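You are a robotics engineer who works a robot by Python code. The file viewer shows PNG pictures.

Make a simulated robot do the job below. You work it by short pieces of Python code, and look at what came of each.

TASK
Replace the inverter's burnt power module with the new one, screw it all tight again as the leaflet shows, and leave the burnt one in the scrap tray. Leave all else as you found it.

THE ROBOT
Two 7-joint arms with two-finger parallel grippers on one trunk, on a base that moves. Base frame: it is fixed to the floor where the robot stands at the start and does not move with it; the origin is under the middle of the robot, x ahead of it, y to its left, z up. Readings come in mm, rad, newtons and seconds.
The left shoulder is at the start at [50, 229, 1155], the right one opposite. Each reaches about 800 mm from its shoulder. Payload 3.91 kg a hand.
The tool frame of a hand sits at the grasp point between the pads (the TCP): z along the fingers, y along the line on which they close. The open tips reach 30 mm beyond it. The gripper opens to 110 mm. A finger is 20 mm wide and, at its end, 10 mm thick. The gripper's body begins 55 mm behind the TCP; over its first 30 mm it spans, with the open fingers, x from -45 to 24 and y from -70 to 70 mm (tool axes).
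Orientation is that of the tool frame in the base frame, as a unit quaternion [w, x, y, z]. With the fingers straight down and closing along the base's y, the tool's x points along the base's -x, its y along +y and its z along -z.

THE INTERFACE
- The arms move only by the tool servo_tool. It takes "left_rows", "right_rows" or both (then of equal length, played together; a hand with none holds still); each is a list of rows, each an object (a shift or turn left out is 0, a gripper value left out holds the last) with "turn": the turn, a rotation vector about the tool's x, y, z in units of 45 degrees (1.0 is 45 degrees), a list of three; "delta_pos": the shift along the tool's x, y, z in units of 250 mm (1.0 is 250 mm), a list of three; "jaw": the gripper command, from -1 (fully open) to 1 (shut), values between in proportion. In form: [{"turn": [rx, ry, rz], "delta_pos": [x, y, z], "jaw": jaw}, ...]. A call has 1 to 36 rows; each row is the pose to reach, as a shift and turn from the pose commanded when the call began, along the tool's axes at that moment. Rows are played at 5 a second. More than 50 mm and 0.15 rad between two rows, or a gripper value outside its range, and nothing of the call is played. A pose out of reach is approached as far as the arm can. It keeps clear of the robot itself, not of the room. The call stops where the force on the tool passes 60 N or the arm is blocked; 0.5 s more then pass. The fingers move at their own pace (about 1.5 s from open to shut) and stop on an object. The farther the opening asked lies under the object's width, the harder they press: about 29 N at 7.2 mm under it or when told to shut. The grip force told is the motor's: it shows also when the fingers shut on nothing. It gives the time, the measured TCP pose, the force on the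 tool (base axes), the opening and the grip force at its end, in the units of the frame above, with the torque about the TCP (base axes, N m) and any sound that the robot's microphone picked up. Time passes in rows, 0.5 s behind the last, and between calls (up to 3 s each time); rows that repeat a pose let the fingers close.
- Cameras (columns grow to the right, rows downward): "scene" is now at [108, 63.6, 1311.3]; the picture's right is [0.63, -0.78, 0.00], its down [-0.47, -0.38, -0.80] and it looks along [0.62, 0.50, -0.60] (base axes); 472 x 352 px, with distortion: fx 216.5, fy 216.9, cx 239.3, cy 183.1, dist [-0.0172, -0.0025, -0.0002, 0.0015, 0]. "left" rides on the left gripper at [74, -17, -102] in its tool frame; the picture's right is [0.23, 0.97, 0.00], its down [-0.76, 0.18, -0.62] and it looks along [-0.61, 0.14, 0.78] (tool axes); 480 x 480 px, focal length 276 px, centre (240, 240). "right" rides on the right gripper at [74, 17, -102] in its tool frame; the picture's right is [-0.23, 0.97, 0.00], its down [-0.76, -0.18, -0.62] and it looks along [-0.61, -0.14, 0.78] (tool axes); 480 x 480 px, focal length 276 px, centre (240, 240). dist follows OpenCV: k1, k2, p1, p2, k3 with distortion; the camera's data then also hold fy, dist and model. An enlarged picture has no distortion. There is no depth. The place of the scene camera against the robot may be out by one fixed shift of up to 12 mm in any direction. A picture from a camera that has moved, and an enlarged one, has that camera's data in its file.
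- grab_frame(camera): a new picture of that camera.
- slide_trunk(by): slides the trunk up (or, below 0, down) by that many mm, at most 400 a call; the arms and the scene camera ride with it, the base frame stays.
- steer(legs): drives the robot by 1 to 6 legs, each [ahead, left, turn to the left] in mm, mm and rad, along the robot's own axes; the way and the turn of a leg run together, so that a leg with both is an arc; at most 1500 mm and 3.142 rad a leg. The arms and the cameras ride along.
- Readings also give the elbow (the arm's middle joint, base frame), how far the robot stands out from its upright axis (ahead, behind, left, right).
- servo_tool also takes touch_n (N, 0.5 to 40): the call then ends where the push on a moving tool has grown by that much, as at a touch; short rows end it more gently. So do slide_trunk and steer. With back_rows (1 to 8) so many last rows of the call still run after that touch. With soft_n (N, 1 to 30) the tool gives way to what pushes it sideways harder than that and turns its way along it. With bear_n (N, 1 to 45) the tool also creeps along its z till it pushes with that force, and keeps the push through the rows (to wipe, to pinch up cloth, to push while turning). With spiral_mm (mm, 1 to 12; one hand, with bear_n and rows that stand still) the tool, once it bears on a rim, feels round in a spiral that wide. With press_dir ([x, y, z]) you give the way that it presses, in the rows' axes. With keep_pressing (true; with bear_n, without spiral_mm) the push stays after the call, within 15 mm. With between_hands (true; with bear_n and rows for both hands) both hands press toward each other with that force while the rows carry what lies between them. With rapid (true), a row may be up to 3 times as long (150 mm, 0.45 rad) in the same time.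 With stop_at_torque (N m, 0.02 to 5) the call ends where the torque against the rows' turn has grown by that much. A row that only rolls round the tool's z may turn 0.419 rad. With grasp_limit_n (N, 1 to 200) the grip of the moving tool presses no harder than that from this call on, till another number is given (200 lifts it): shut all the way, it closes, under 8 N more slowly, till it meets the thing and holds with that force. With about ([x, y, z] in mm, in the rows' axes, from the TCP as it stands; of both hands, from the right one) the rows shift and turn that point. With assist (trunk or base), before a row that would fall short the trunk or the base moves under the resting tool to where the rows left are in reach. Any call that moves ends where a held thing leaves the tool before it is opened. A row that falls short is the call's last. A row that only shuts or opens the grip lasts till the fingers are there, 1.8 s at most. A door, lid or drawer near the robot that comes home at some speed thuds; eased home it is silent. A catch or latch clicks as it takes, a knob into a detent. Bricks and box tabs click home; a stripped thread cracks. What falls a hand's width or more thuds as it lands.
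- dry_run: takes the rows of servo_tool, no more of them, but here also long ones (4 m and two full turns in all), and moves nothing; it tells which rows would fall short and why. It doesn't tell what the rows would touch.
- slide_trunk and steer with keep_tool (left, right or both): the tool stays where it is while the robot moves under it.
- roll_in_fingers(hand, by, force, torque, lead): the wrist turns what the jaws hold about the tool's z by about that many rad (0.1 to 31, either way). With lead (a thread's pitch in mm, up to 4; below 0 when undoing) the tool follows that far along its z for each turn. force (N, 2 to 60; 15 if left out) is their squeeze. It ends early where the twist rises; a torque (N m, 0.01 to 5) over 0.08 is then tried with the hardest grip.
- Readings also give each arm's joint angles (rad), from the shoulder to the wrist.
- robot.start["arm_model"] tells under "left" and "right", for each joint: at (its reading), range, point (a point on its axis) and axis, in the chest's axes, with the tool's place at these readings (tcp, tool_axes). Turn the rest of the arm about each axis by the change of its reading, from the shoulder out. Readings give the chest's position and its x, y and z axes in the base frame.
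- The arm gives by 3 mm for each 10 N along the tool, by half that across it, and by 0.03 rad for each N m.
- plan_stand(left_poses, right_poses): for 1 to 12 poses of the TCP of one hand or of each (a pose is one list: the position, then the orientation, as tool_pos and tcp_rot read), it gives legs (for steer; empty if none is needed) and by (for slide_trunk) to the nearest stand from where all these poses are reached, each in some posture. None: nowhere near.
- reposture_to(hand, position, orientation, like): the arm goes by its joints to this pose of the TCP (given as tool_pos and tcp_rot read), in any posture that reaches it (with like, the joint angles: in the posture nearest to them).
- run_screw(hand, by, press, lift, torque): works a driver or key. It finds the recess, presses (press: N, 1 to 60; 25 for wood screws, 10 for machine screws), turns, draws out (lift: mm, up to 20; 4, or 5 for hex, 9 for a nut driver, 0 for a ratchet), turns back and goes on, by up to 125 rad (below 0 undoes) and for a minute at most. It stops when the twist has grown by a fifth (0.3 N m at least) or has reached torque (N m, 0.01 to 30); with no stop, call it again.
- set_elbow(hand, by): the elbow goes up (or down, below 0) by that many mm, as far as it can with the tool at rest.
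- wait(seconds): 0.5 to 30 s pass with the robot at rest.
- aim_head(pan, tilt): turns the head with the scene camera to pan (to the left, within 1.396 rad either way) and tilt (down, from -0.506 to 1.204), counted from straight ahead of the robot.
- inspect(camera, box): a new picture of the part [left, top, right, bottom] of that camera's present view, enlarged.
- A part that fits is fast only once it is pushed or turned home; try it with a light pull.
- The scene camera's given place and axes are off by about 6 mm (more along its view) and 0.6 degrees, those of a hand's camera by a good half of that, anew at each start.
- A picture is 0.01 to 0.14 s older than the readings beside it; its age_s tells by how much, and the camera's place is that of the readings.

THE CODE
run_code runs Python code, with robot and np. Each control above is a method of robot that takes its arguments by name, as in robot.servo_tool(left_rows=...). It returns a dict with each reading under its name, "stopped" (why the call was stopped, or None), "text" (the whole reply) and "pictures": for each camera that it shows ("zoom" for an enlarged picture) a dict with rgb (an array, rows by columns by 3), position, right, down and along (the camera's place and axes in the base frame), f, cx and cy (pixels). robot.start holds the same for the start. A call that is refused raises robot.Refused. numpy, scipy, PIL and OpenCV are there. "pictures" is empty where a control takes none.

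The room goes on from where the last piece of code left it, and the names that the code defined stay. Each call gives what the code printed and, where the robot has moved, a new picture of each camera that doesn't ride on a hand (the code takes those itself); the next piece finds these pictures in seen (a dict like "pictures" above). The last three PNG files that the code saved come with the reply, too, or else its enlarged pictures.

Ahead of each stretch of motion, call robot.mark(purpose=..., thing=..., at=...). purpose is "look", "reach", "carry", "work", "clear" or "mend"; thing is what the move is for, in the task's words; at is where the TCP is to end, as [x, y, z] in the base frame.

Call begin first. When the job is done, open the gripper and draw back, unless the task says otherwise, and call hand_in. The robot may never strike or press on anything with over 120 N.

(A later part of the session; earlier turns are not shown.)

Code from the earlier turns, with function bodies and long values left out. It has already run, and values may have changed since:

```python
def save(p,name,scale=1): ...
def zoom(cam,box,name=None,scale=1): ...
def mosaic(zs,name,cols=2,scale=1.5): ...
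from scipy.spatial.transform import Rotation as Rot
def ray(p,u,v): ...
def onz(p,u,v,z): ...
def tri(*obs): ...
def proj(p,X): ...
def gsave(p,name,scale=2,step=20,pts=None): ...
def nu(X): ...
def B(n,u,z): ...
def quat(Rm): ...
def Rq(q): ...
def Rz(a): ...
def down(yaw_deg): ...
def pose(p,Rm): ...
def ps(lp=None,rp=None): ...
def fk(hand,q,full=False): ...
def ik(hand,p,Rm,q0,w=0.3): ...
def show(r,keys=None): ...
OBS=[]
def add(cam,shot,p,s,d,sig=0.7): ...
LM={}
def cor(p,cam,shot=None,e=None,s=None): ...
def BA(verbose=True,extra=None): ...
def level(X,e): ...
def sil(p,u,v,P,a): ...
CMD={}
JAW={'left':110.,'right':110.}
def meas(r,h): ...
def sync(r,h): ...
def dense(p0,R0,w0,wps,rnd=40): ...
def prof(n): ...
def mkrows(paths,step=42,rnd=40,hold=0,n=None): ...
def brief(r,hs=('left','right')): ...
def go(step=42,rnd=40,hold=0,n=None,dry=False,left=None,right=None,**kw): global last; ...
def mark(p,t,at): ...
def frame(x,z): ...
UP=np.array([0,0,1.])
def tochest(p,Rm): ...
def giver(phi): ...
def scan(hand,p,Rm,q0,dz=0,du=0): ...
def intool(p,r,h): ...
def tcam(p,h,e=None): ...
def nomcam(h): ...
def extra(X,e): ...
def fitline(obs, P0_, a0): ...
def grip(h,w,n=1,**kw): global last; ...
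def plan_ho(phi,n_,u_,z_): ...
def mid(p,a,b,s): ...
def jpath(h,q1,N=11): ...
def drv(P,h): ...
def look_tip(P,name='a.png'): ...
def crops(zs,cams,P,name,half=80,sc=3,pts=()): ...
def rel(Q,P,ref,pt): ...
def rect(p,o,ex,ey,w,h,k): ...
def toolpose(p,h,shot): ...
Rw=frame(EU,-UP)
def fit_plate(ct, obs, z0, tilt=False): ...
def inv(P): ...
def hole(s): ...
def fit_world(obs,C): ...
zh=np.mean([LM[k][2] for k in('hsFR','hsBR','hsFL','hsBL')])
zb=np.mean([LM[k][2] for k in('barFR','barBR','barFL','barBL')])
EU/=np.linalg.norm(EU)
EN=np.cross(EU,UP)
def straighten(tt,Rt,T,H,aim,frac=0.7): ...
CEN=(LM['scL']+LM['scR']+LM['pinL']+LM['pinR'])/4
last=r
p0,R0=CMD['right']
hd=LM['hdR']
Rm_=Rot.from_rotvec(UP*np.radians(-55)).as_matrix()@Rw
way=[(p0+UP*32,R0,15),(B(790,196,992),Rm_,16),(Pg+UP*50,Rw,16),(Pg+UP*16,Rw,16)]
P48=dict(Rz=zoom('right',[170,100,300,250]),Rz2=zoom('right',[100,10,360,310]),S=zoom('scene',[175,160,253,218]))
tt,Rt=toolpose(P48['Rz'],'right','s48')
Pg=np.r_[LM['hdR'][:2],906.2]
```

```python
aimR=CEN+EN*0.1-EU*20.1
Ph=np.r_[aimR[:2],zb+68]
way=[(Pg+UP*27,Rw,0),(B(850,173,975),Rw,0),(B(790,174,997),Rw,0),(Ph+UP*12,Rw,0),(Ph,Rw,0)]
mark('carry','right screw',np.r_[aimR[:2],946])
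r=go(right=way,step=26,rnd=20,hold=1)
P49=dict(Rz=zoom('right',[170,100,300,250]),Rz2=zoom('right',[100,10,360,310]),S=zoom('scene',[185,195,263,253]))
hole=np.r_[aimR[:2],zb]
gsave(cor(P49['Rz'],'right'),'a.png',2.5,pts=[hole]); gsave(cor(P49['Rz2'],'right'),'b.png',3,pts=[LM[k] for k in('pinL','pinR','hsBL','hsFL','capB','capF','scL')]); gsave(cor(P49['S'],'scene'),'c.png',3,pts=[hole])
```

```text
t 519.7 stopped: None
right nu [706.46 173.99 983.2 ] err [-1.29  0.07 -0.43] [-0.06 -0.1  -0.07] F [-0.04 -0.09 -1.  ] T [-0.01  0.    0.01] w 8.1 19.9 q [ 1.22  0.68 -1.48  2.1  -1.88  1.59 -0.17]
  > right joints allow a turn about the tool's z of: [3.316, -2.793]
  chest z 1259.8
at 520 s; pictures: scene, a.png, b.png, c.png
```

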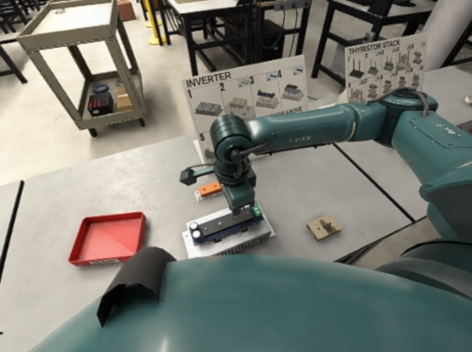

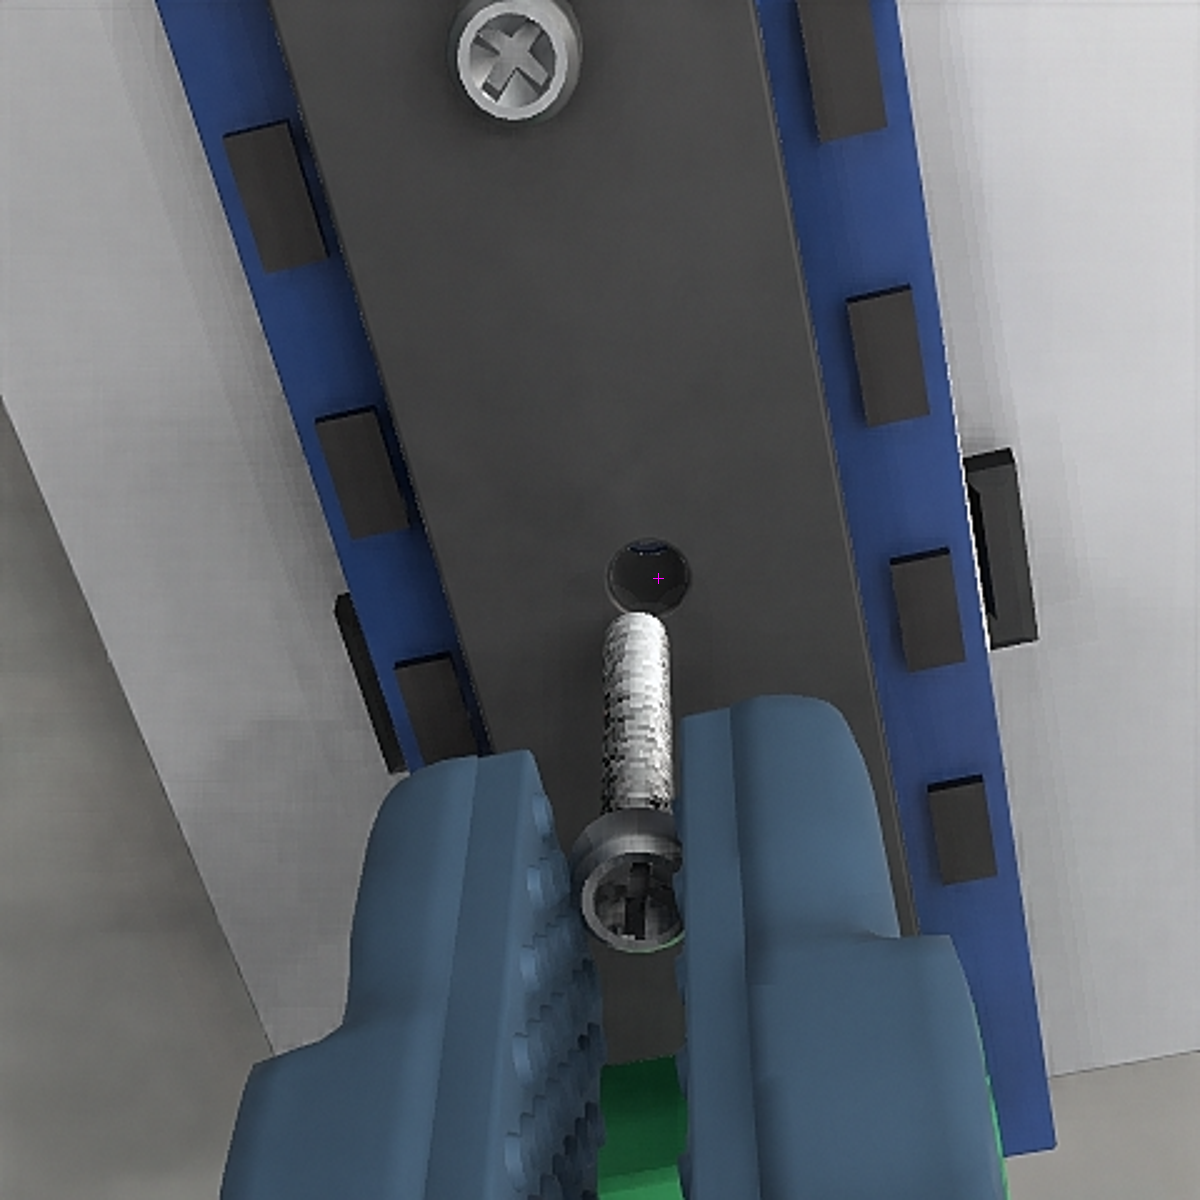

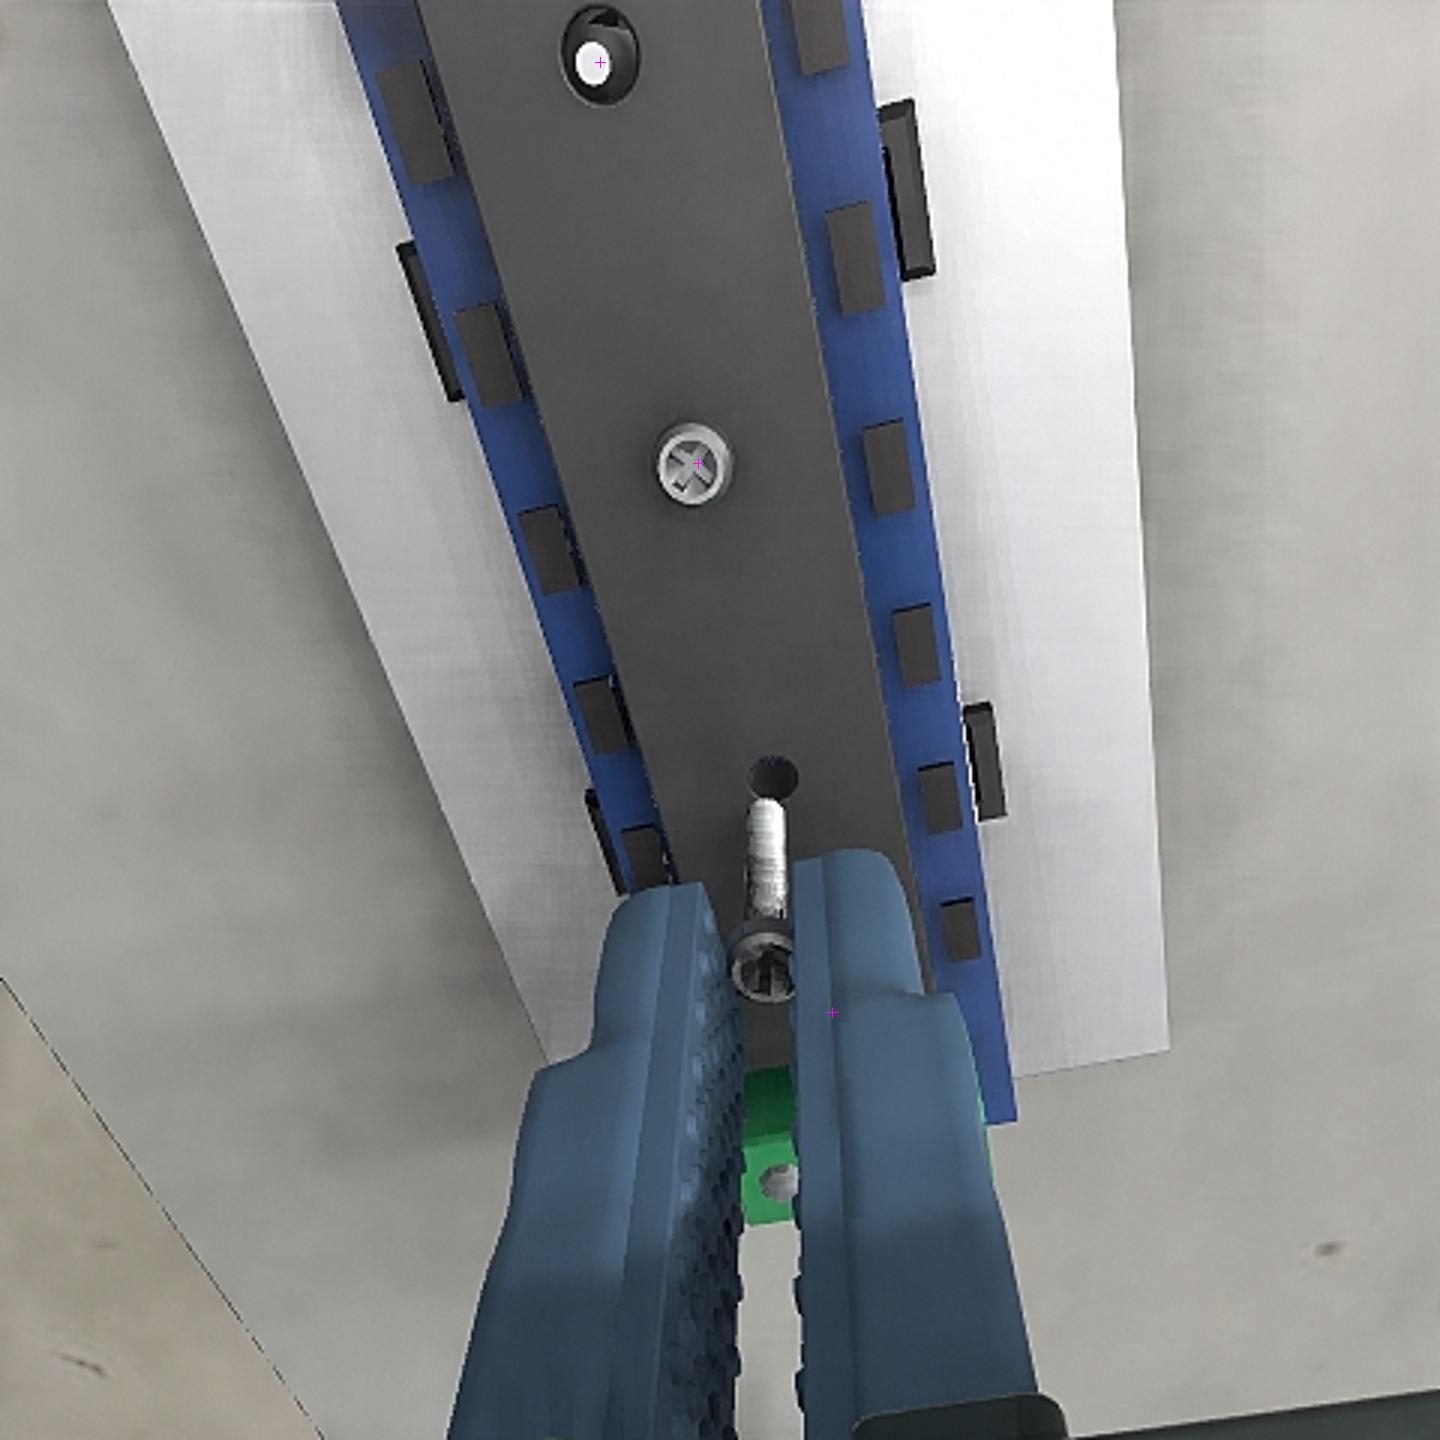

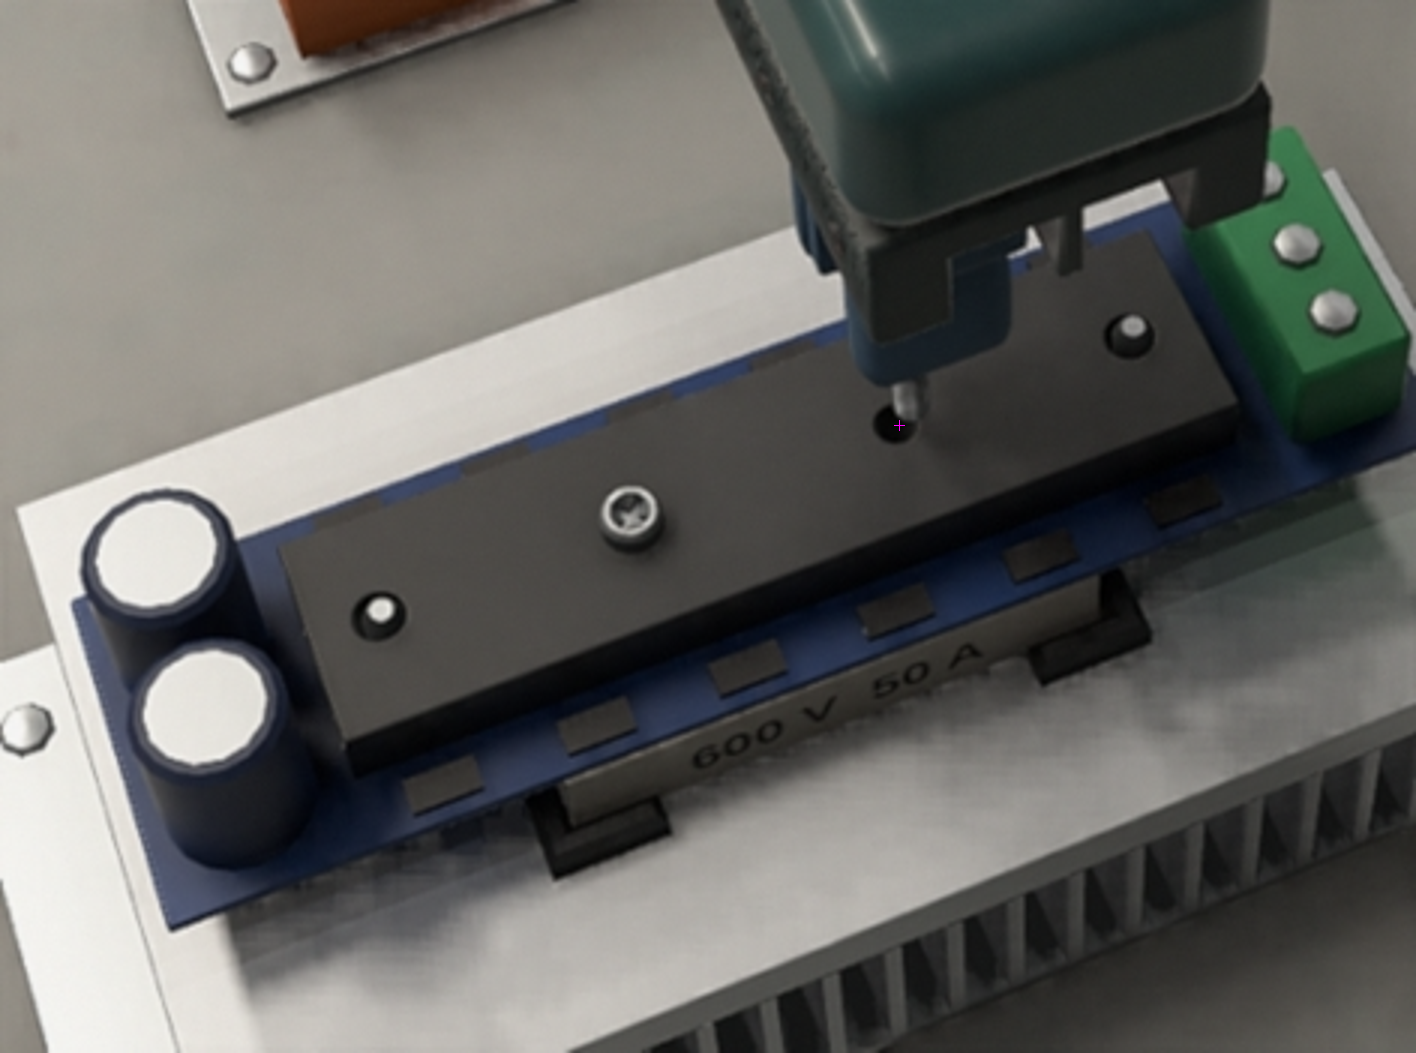

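```python
add('right','s49',P49['Rz'],2.5,{'bhR':(649.5,578),'scL3':(512,66.5)})
add('right','s49',P49['Rz2'],3,{'pinL':(592.5,63),'hsBR':(1170,1049),'pcbBR2':(1017,1121),'bhR':(773.5,778),'scL3':(691,469)})
add('scene','s49',P49['S'],3,{'pinL':(380.5,609),'pinR':(1133.5,327),'hsBL':(18,510),'capB':(157,554),'capF':(208,707),'gM':(1297,244),'gF':(1334,311),'bhR':(894.5,425),'scL3':(632,511),'hsBR':(1333,170)})
OBS[:]=[o for o in OBS if o[3]!='pcbBR2']
LM['bhR']=hole.copy(); LM['scL3']=LM['scL'].copy()
BA(extra=extra,verbose=False)
tt,Rt=toolpose(P49['Rz'],'right','s49')
print('tcp cam',nu(tt),np.degrees(Rot.from_matrix(Rt@Rw.T).as_rotvec()))
print('bhR',inv(LM['bhR']),'scL3',inv(LM['scL3']))
cr=cor(P49['Rz'],'right','s49'); cs=cor(P49['S'],'scene','s49')
for k in ('bhR','scL3','pinL','pinR','hsBL','capB','capF','gM','gF','hsBR'): print(k,proj(cs,LM[k])*3)
T,e=tri((cr,636.5/2.5,639/2.5),(cs,911/3,406/3)); print('tip',inv(T),e,'tool',Rt.T@(T-tt))
for dz in (60.5,61.5,62.5):
    X=onz(cr,636.5/2.5,639/2.5,tt[2]-dz); print(dz,inv(X),Rt.T@(X-tt),proj(cs,X)*3)
for dz in (22.5,23.2,24):
    X=onz(cr,636/2.5,901/2.5,tt[2]-dz); print(dz,inv(X),Rt.T@(X-tt))
```

```text
tcp cam [706.44 172.91 983.35] [-0.05 -0.15 -0.12]
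bhR [  0.1 -20.1  30.4] scL3 [-0.01 20.1  34.37]
bhR [899.09 424.81]
scL3 [628.66 512.57]
pinL [380.06 610.35]
pinR [1133.58  328.29]
hsBL [ 16.12 508.43]
capB [159.76 555.73]
capF [208.37 709.62]
gM [1299.23  243.64]
gF [1336.07  310.63]
hsBR [1237.49   68.63]
tip [ -1.42 -21.43  37.23] [0.06, 0.06] tool [-0.18 -0.36 60.88]
60.5 [ -1.4  -21.19  37.61] [ 0.06 -0.34 60.49] [908.98 405.32]
61.5 [ -1.51 -21.67  36.61] [-0.41 -0.45 61.5 ] [912.61 408.35]
62.5 [ -1.63 -22.14  35.61] [-0.89 -0.56 62.5 ] [916.23 411.38]
22.5 [ -1.17 -20.58  75.61] [ 0.6  -0.03 22.5 ]
23.2 [ -1.27 -21.01  74.91] [ 0.17 -0.13 23.2 ]
24 [ -1.39 -21.51  74.11] [-0.33 -0.25 24.  ]
at 520 s; pictures: none, as the robot has not moved
```

```python
OBS[:]=[o for o in OBS if not(o[1]=='s49' and o[0]=='scene' and o[3]=='hsBR')]
OBS[:]=[(o[0],'s49'+o[0][0],*o[2:]) if o[1]=='s49' else o for o in OBS]
BA(extra=extra,verbose=True)
tt,Rt=toolpose(P49['Rz'],'right','s49r')
print('tcp cam',nu(tt),np.degrees(Rot.from_matrix(Rt@Rw.T).as_rotvec()))
print('bhR',inv(LM['bhR']),'scL3',inv(LM['scL3']),'pins',inv(LM['pinL']),inv(LM['pinR']))
cr=cor(P49['Rz'],'right','s49r'); cs=cor(P49['S'],'scene','s49s')
print('hole on zb', inv(onz(cr,649.5/2.5,578/2.5,zb)), inv(onz(cs,894.5/3,425/3,zb)))
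T,e=tri((cr,636.5/2.5,639/2.5),(cs,911/3,406/3)); print('tip',inv(T),e,'tool',Rt.T@(T-tt))
for dz in (60.5,61.5,62.5):
    X=onz(cr,636.5/2.5,639/2.5,tt[2]-dz); print(dz,inv(X),Rt.T@(X-tt),proj(cs,X)*3)
for dz in (22.5,23.2,24):
    X=onz(cr,636/2.5,901/2.5,tt[2]-dz); print(dz,inv(X),Rt.T@(X-tt))
```

```text
rms 0.4175071520616313 outliers []
scene [ -4.69  -0.77 -16.48] [-0.02 -0.27  0.59] sd [0.83 0.95 1.04]
left [-1.54  0.55  3.15] [-0.15  0.12 -0.12] sd [0.39 0.69 0.79]
right [ 0.41 -4.15  5.29] [ 0.37  0.02 -0.34] sd [0.19 0.6  0.7 ]
tcp cam [706.53 172.89 983.41] [ 0.02 -0.13 -0.21]
bhR [  0.08 -19.59  30.68] scL3 [-0.3  19.67 34.82] pins [-0.16 56.13 33.54] [ -0.14 -56.17  33.39]
hole on zb [  0.05 -19.76  30.4 ] [  0.22 -19.59  30.4 ]
tip [ -1.37 -21.59  36.89] [0.06, 0.06] tool [-0.39 -0.41 61.27]
60.5 [ -1.3  -21.16  37.67] [ 0.03 -0.34 60.49] [907.56 404.14]
61.5 [ -1.42 -21.64  36.67] [-0.44 -0.46 61.49] [911.18 407.17]
62.5 [ -1.53 -22.11  35.67] [-0.91 -0.57 62.49] [914.79 410.2 ]
22.5 [ -1.08 -20.6   75.67] [ 0.58 -0.04 22.5 ]
23.2 [ -1.19 -21.04  74.97] [ 0.14 -0.14 23.2 ]
24 [ -1.31 -21.53  74.17] [-0.36 -0.26 24.  ]
at 520 s; pictures: none, as the robot has not moved
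```

```python
H=onz(cr,636/2.5,901/2.5,T[2]+38.5)
aimR=CEN+EN*0.05-EU*19.9
p1,R1=straighten(tt,Rt,T,H,aimR)
print(nu(p1),np.degrees(Rot.from_matrix(R1@Rw.T).as_rotvec()))
CMD['right']=(tt,Rt)
mark('carry','right screw',np.r_[p1[:2],946])
r=go(right=[(p1-UP*2,R1,0)],n=2)
r=go(right=[(np.r_[p1[:2],944.5],R1,0)],n=12,touch_n=2)
P50=dict(Rz=zoom('right',[170,100,300,250]),Rz2=zoom('right',[100,10,360,310]),S=zoom('scene',[185,195,263,253]))
gsave(P50['Rz'],'a.png',2.5); gsave(P50['S'],'c.png',2)
```

```text
[707.7  173.64 983.41] [ 0.9  -0.01 -0.21]
t 520.6 stopped: None
right nu [707.7  175.39 980.8 ] err [-0.    1.75 -0.61] [-0.14 -0.08  0.14] F [ 0.21  1.57 -0.2 ] T [0.01 0.03 0.02] w 8.1 20.0 q [ 1.21  0.69 -1.48  2.09 -1.89  1.57 -0.17]
  > right joints allow a turn about the tool's z of: [3.316, -2.793]
  chest z 1259.8
t 523.3 stopped: stopped in row 11 (right hand): the force on the tool changed by as much as was asked; the commanded pose now lies on the row's line, as far along as the tool got
right nu [706.89 175.34 949.2 ] err [-0.8  1.7  4.7] [-0.3   0.3   0.14] F [-1.97 -0.16 -0.1 ] T [-0.03 -0.09  0.02] w 8.1 19.8 q [ 1.16  0.68 -1.52  2.05 -1.95  1.52 -0.2 ]
  > right joints allow a turn about the tool's z of: [3.491, -2.793]
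  > stopped in row 11 (right hand): the force on the tool changed by as much as was asked; the commanded pose now lies on the row's line, as far along as the tool got
  chest z 1259.8
at 523 s; pictures: scene, a.png, c.png
```

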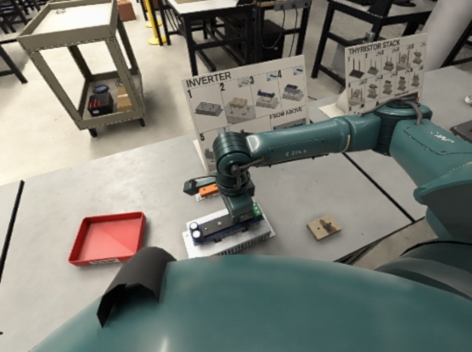

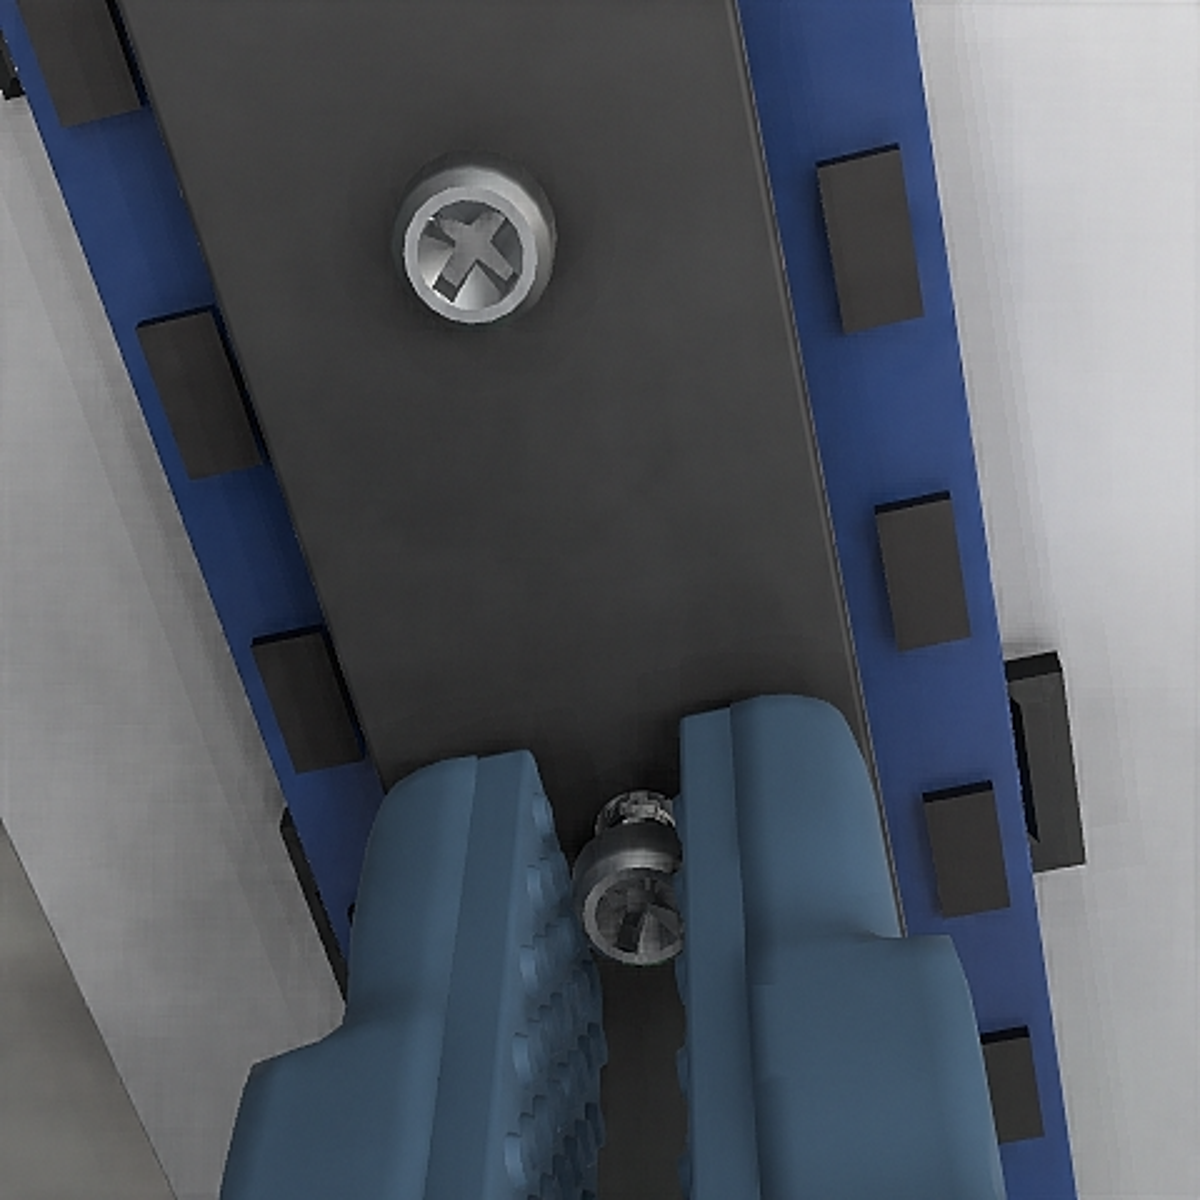

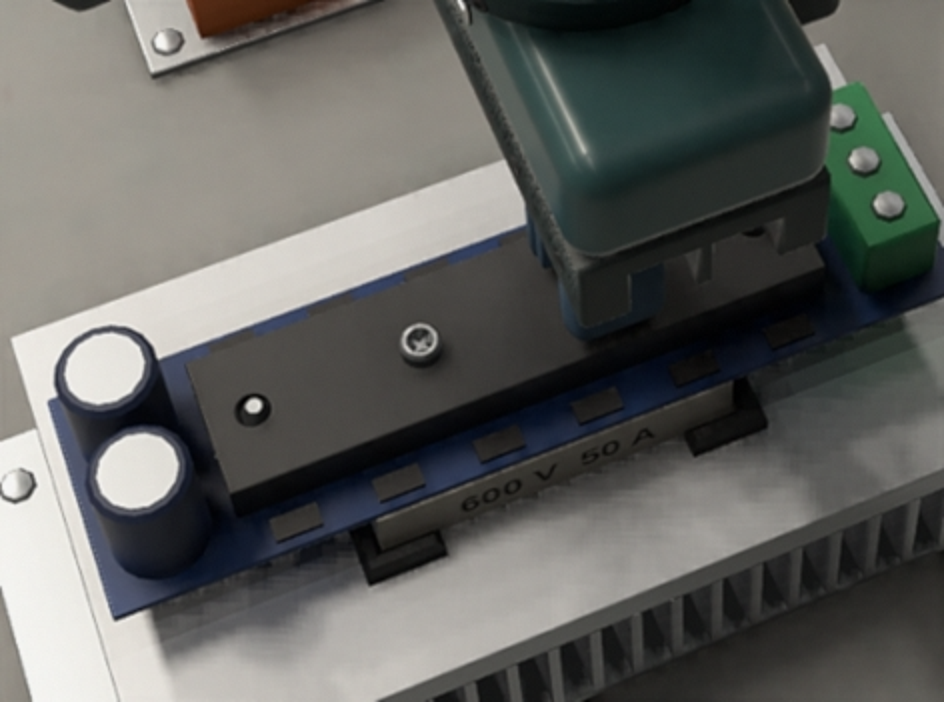

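```python
add('right','s50r',P50['Rz'],2.5,{'scL3':(471,254)})
gsave(cor(P50['Rz2'],'right'),'b.png',3,pts=[LM[k] for k in('pinL','pinR','hsBL','hsFL','hsBR','hsFR','capB','capF','scL3')])
```

```text
at 523 s; pictures: b.png
```

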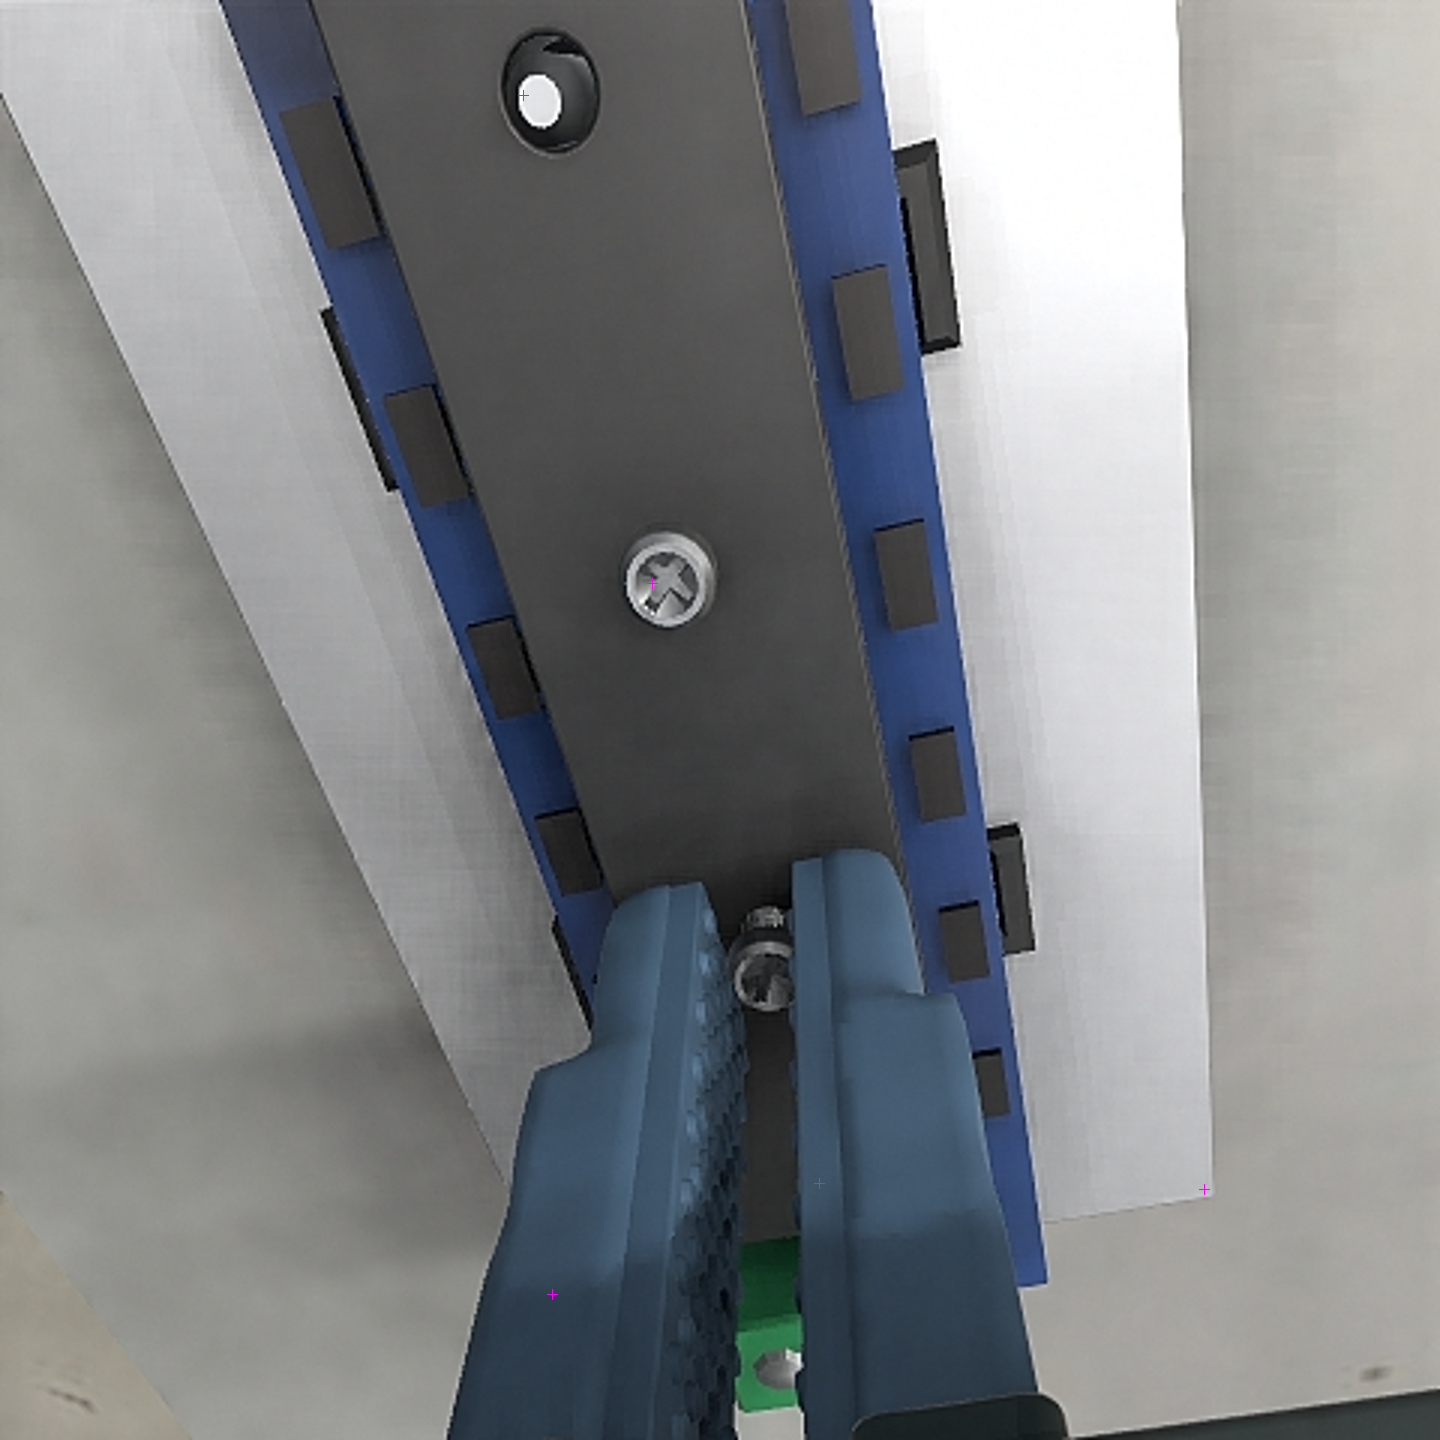

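```python
add('right','s50r',P50['Rz2'],3,{'scL3':(666.5,586),'pinL':(539.5,101),'hsBR':(1213,1195)})
BA(extra=extra,verbose=False)
tt,Rt=toolpose(P50['Rz'],'right','s50r')
print('tcp cam',nu(tt),inv(tt),np.degrees(Rot.from_matrix(Rt@Rw.T).as_rotvec()))
cr=cor(P50['Rz'],'right','s50r')
for hh in (39,40,41,42):
    X=onz(cr,636/2.5,915/2.5,zh+hh); print(hh,inv(X),Rt.T@(X-tt))
print('scL3',inv(LM['scL3']))
zc=zoom('right',[200,178,280,258]); gsave(zc,'a.png',2)
```

```text
tcp cam [708.02 174.37 948.93] [  0.36 -19.65  63.7 ] [ 0.64  0.23 -0.06]
39 [ -0.21 -21.17  39.  ] [-1.81 -0.6  24.67]
40 [ -0.07 -20.56  40.  ] [-1.19 -0.45 23.68]
41 [  0.08 -19.94  41.  ] [-0.56 -0.3  22.69]
42 [  0.23 -19.33  42.  ] [ 0.06 -0.15 21.7 ]
scL3 [-0.18 19.71 34.46]
at 523 s; pictures: a.png
```

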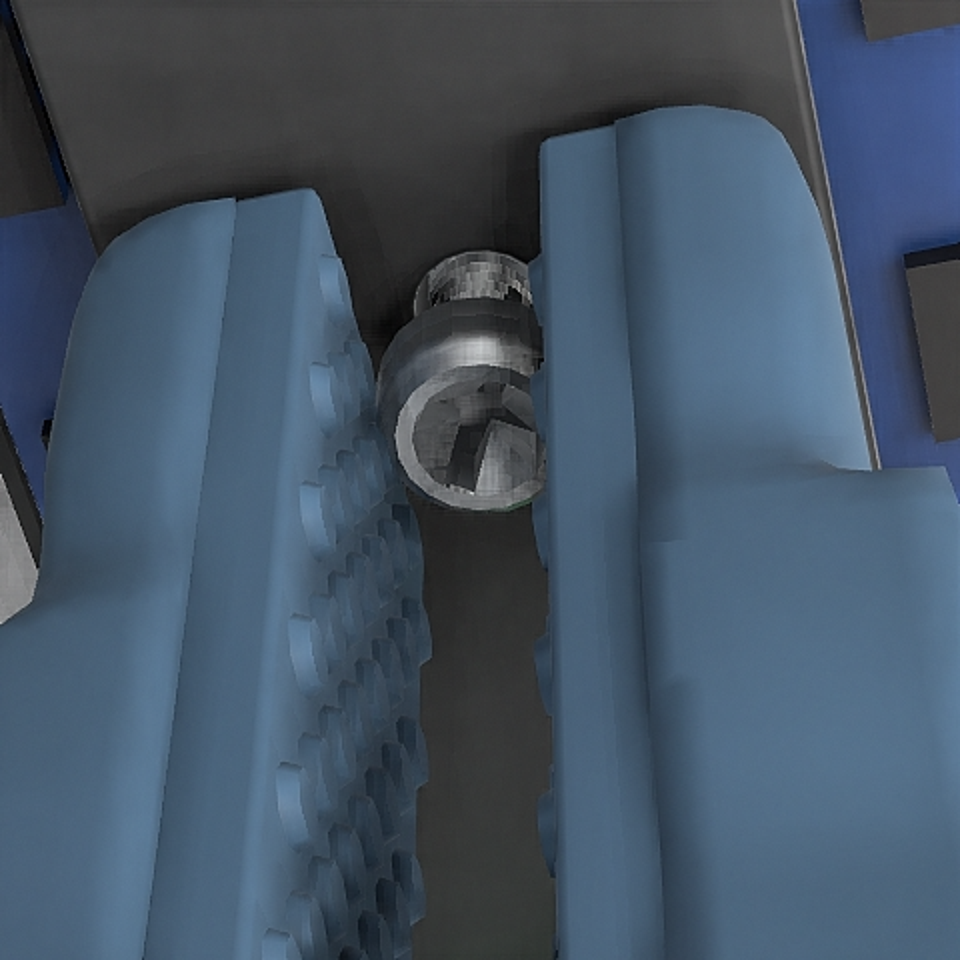

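```python
CMD['right']=(tt,Rt)
Pc=CEN+EN*0.0-EU*19.95; Pc=np.r_[Pc[:2],947]
mark('work','right screw',Pc)
r=grip('right',16)
r=go(right=[(Pc,Rw,16)],n=2)
P51=dict(Rz=zoom('right',[170,100,300,250]),Rz2=zoom('right',[100,10,360,310]),S=zoom('scene',[185,195,263,253]))
gsave(P51['Rz'],'a.png',2.5); gsave(P51['Rz2'],'b.png',3)
```

```text
t 523.9 stopped: None
right nu [710.67 173.51 951.  ] err [ 2.65 -0.86  2.07] [ 0.5  -0.14 -0.01] F [-0.1   0.94  0.4 ] T [ 0.   -0.04 -0.03] w 15.8 0.1 q [ 1.16  0.69 -1.52  2.05 -1.95  1.51 -0.2 ]
  > right joints allow a turn about the tool's z of: [3.491, -2.793]
  chest z 1259.8
t 524.6 stopped: None
right nu [709.36 174.25 947.5 ] err [1.71 0.17 0.5 ] [ 0.12  0.19 -0.07] F [-0.53 -0.41  1.  ] T [-0.    0.01 -0.01] w 15.8 0.0 q [ 1.16  0.68 -1.52  2.04 -1.95  1.52 -0.2 ]
  > right joints allow a turn about the tool's z of: [3.491, -2.793]
  chest z 1259.8
at 525 s; pictures: scene, a.png, b.png
```

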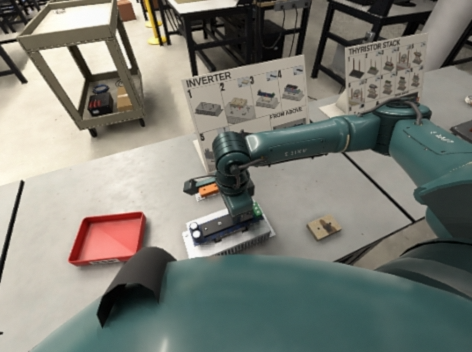

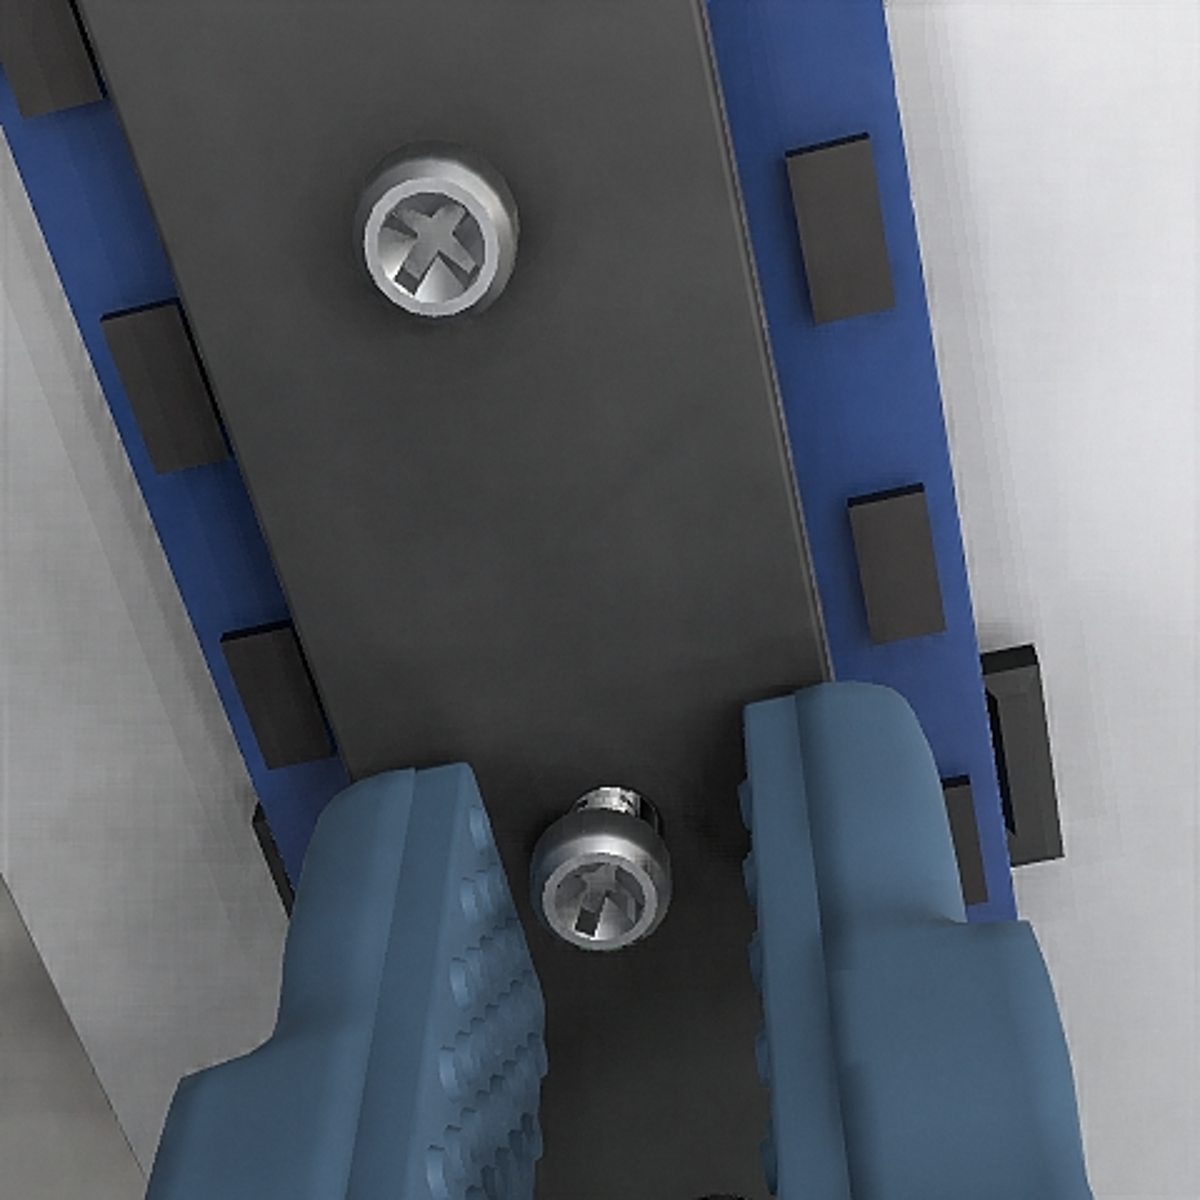

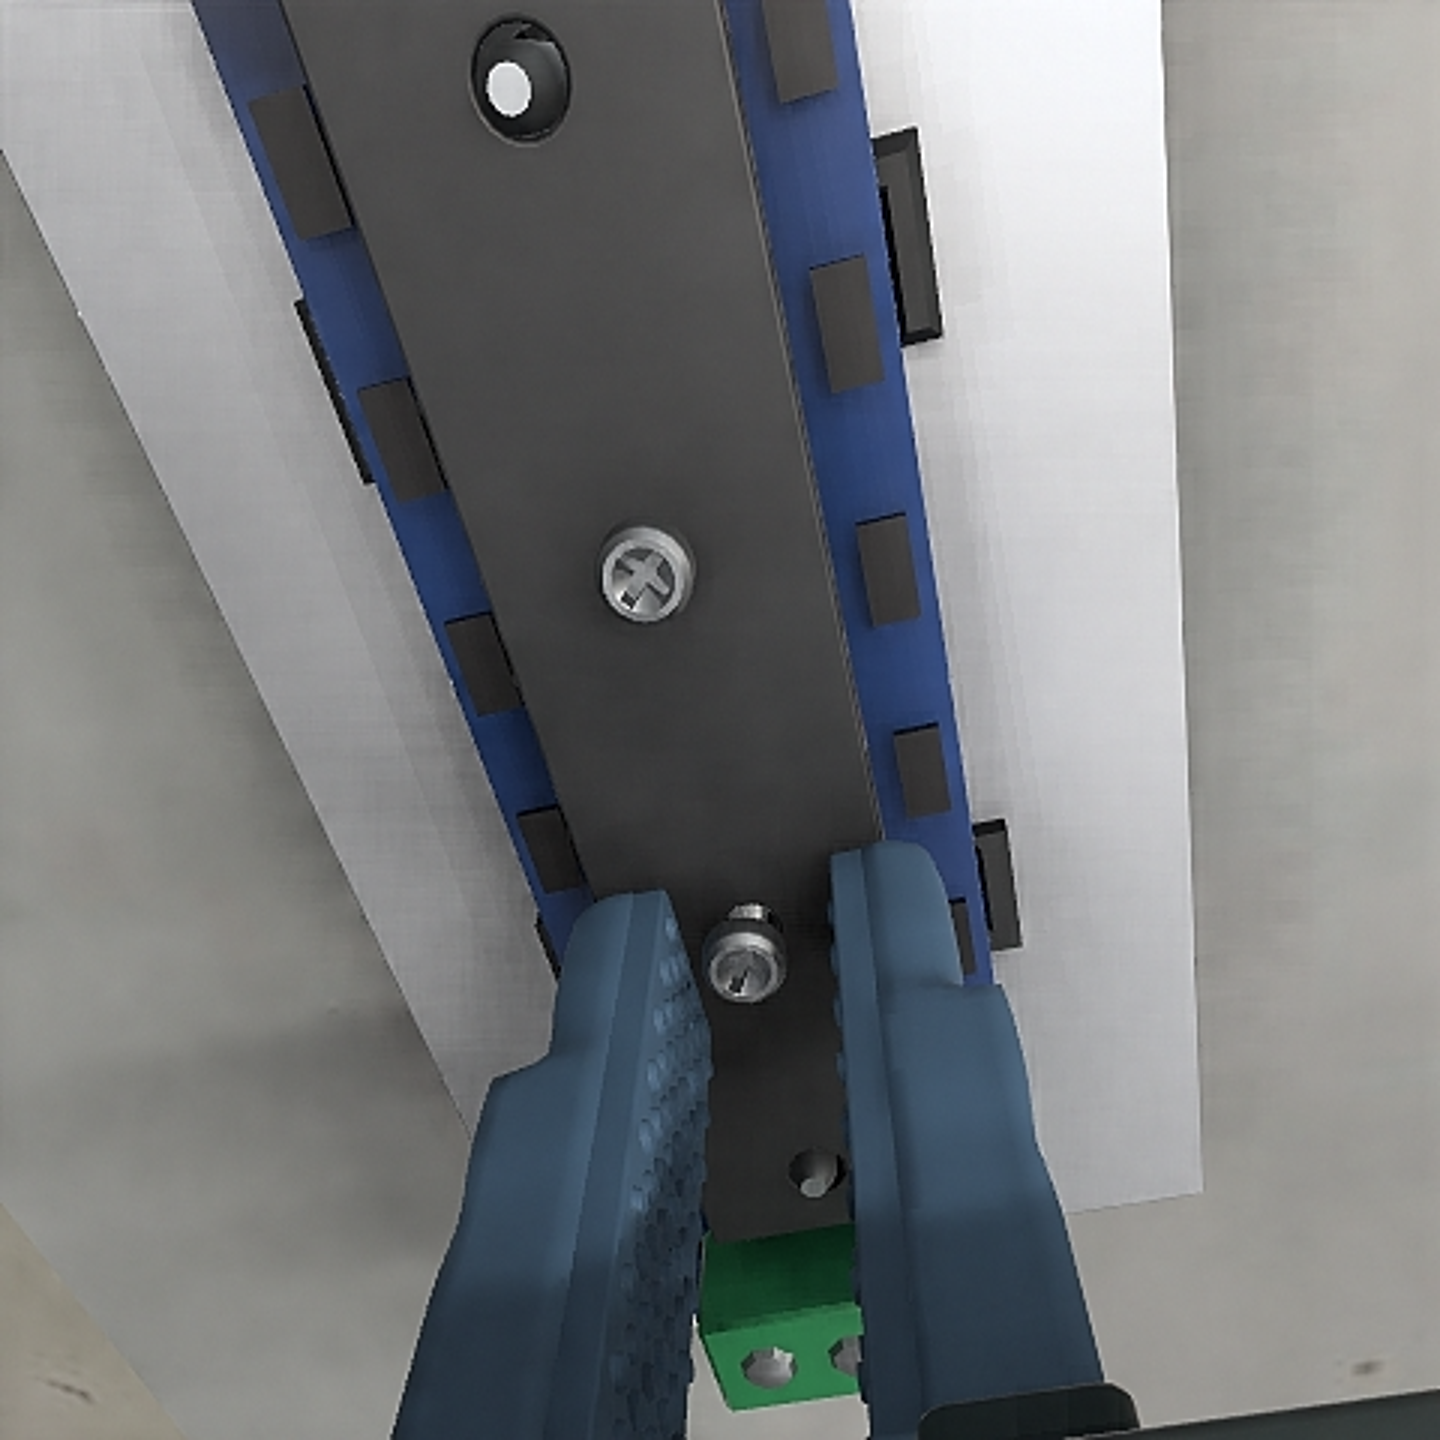

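```python
add('right','s51r',P51['Rz'],2.5,{'scL3':(431,247.5)})
add('right','s51r',P51['Rz2'],3,{'scL3':(642.5,581.5),'pinL':(508.5,89),'hsBR':(1203,1191),'pinR':(813.5,1186),'gF':(768.5,1367)})
BA(extra=extra,verbose=False)
tt,Rt=toolpose(P51['Rz'],'right','s51r')
print('tcp cam',nu(tt),inv(tt),np.degrees(Rot.from_matrix(Rt@Rw.T).as_rotvec()))
cr=cor(P51['Rz'],'right','s51r')
for hh in (38,39,40,41):
    X=onz(cr,599.5/2.5,901.5/2.5,zh+hh); print(hh,inv(X),Rt.T@(X-tt))
print('scL3',inv(LM['scL3']))
```

```text
tcp cam [709.77 173.48 948.27] [  2.13 -20.5   63.03] [ 0.22  0.13 -0.13]
38 [ -0.6  -20.92  38.  ] [-0.54 -2.71 25.03]
39 [ -0.43 -20.31  39.  ] [ 0.08 -2.55 24.03]
40 [ -0.26 -19.7   40.  ] [ 0.69 -2.38 23.03]
41 [ -0.09 -19.09  41.  ] [ 1.31 -2.21 22.03]
scL3 [-0.23 19.79 34.56]
at 525 s; pictures: none, as the robot has not moved
```

```python
CMD['right']=(tt,Rt)
Pc=CEN+EN*(-0.15)-EU*20.0; Pc=np.r_[Pc[:2],946.8]
mark('work','right screw',Pc)
r=go(right=[(Pc,Rw,16)],n=2)
zq=zoom('right',[170,100,300,250]); gsave(zq,'c.png',1.25)
r=robot.roll_in_fingers(hand='right',by=30.5,force=15,lead=0.35); last=r
brief(r,('right',)); sync(r,'right'); JAW['right']=r['right_grip_width']
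P52=dict(Rz=zoom('right',[170,100,300,250]),Rz2=zoom('right',[100,10,360,310]),S=zoom('scene',[185,195,263,253]))
pts=[np.r_[LM['scR'][:2],zh+h] for h in (34.4,39)]
gsave(cor(P52['Rz'],'right'),'a.png',2.5,pts=pts); gsave(cor(P52['S'],'scene'),'b.png',2,pts=pts)
print(np.degrees(Rot.from_matrix(CMD['right'][1]@Rw.T).as_rotvec()))
```

```text
t 525.5 stopped: None
right nu [705.86 175.73 946.7 ] err [-1.65  1.7  -0.1 ] [ 0.13 -0.22  0.34] F [ 0.23 -0.44 -0.4 ] T [0.02 0.   0.  ] w 15.8 0.1 q [ 1.16  0.67 -1.53  2.05 -1.96  1.52 -0.19]
  > right joints allow a turn about the tool's z of: [3.491, -2.793]
  chest z 1259.8
t 588.0 stopped: None
right nu [706.69 173.55 945.8 ] err [-0.82 -0.48 -1.  ] [ -0.1   -0.15 178.28] F [ 0.36  0.05 -0.1 ] T [ 0.    0.01 -0.01] w 14.9 0.2 q [ 0.63  0.52 -0.94  2.05 -2.28  1.92  2.73]
  > fingers rolled: 21.991
  > strokes: 8
  chest z 1260.4
[ -0.1   -0.15 178.28]
at 588 s; pictures: scene, c.png, a.png, b.png
```

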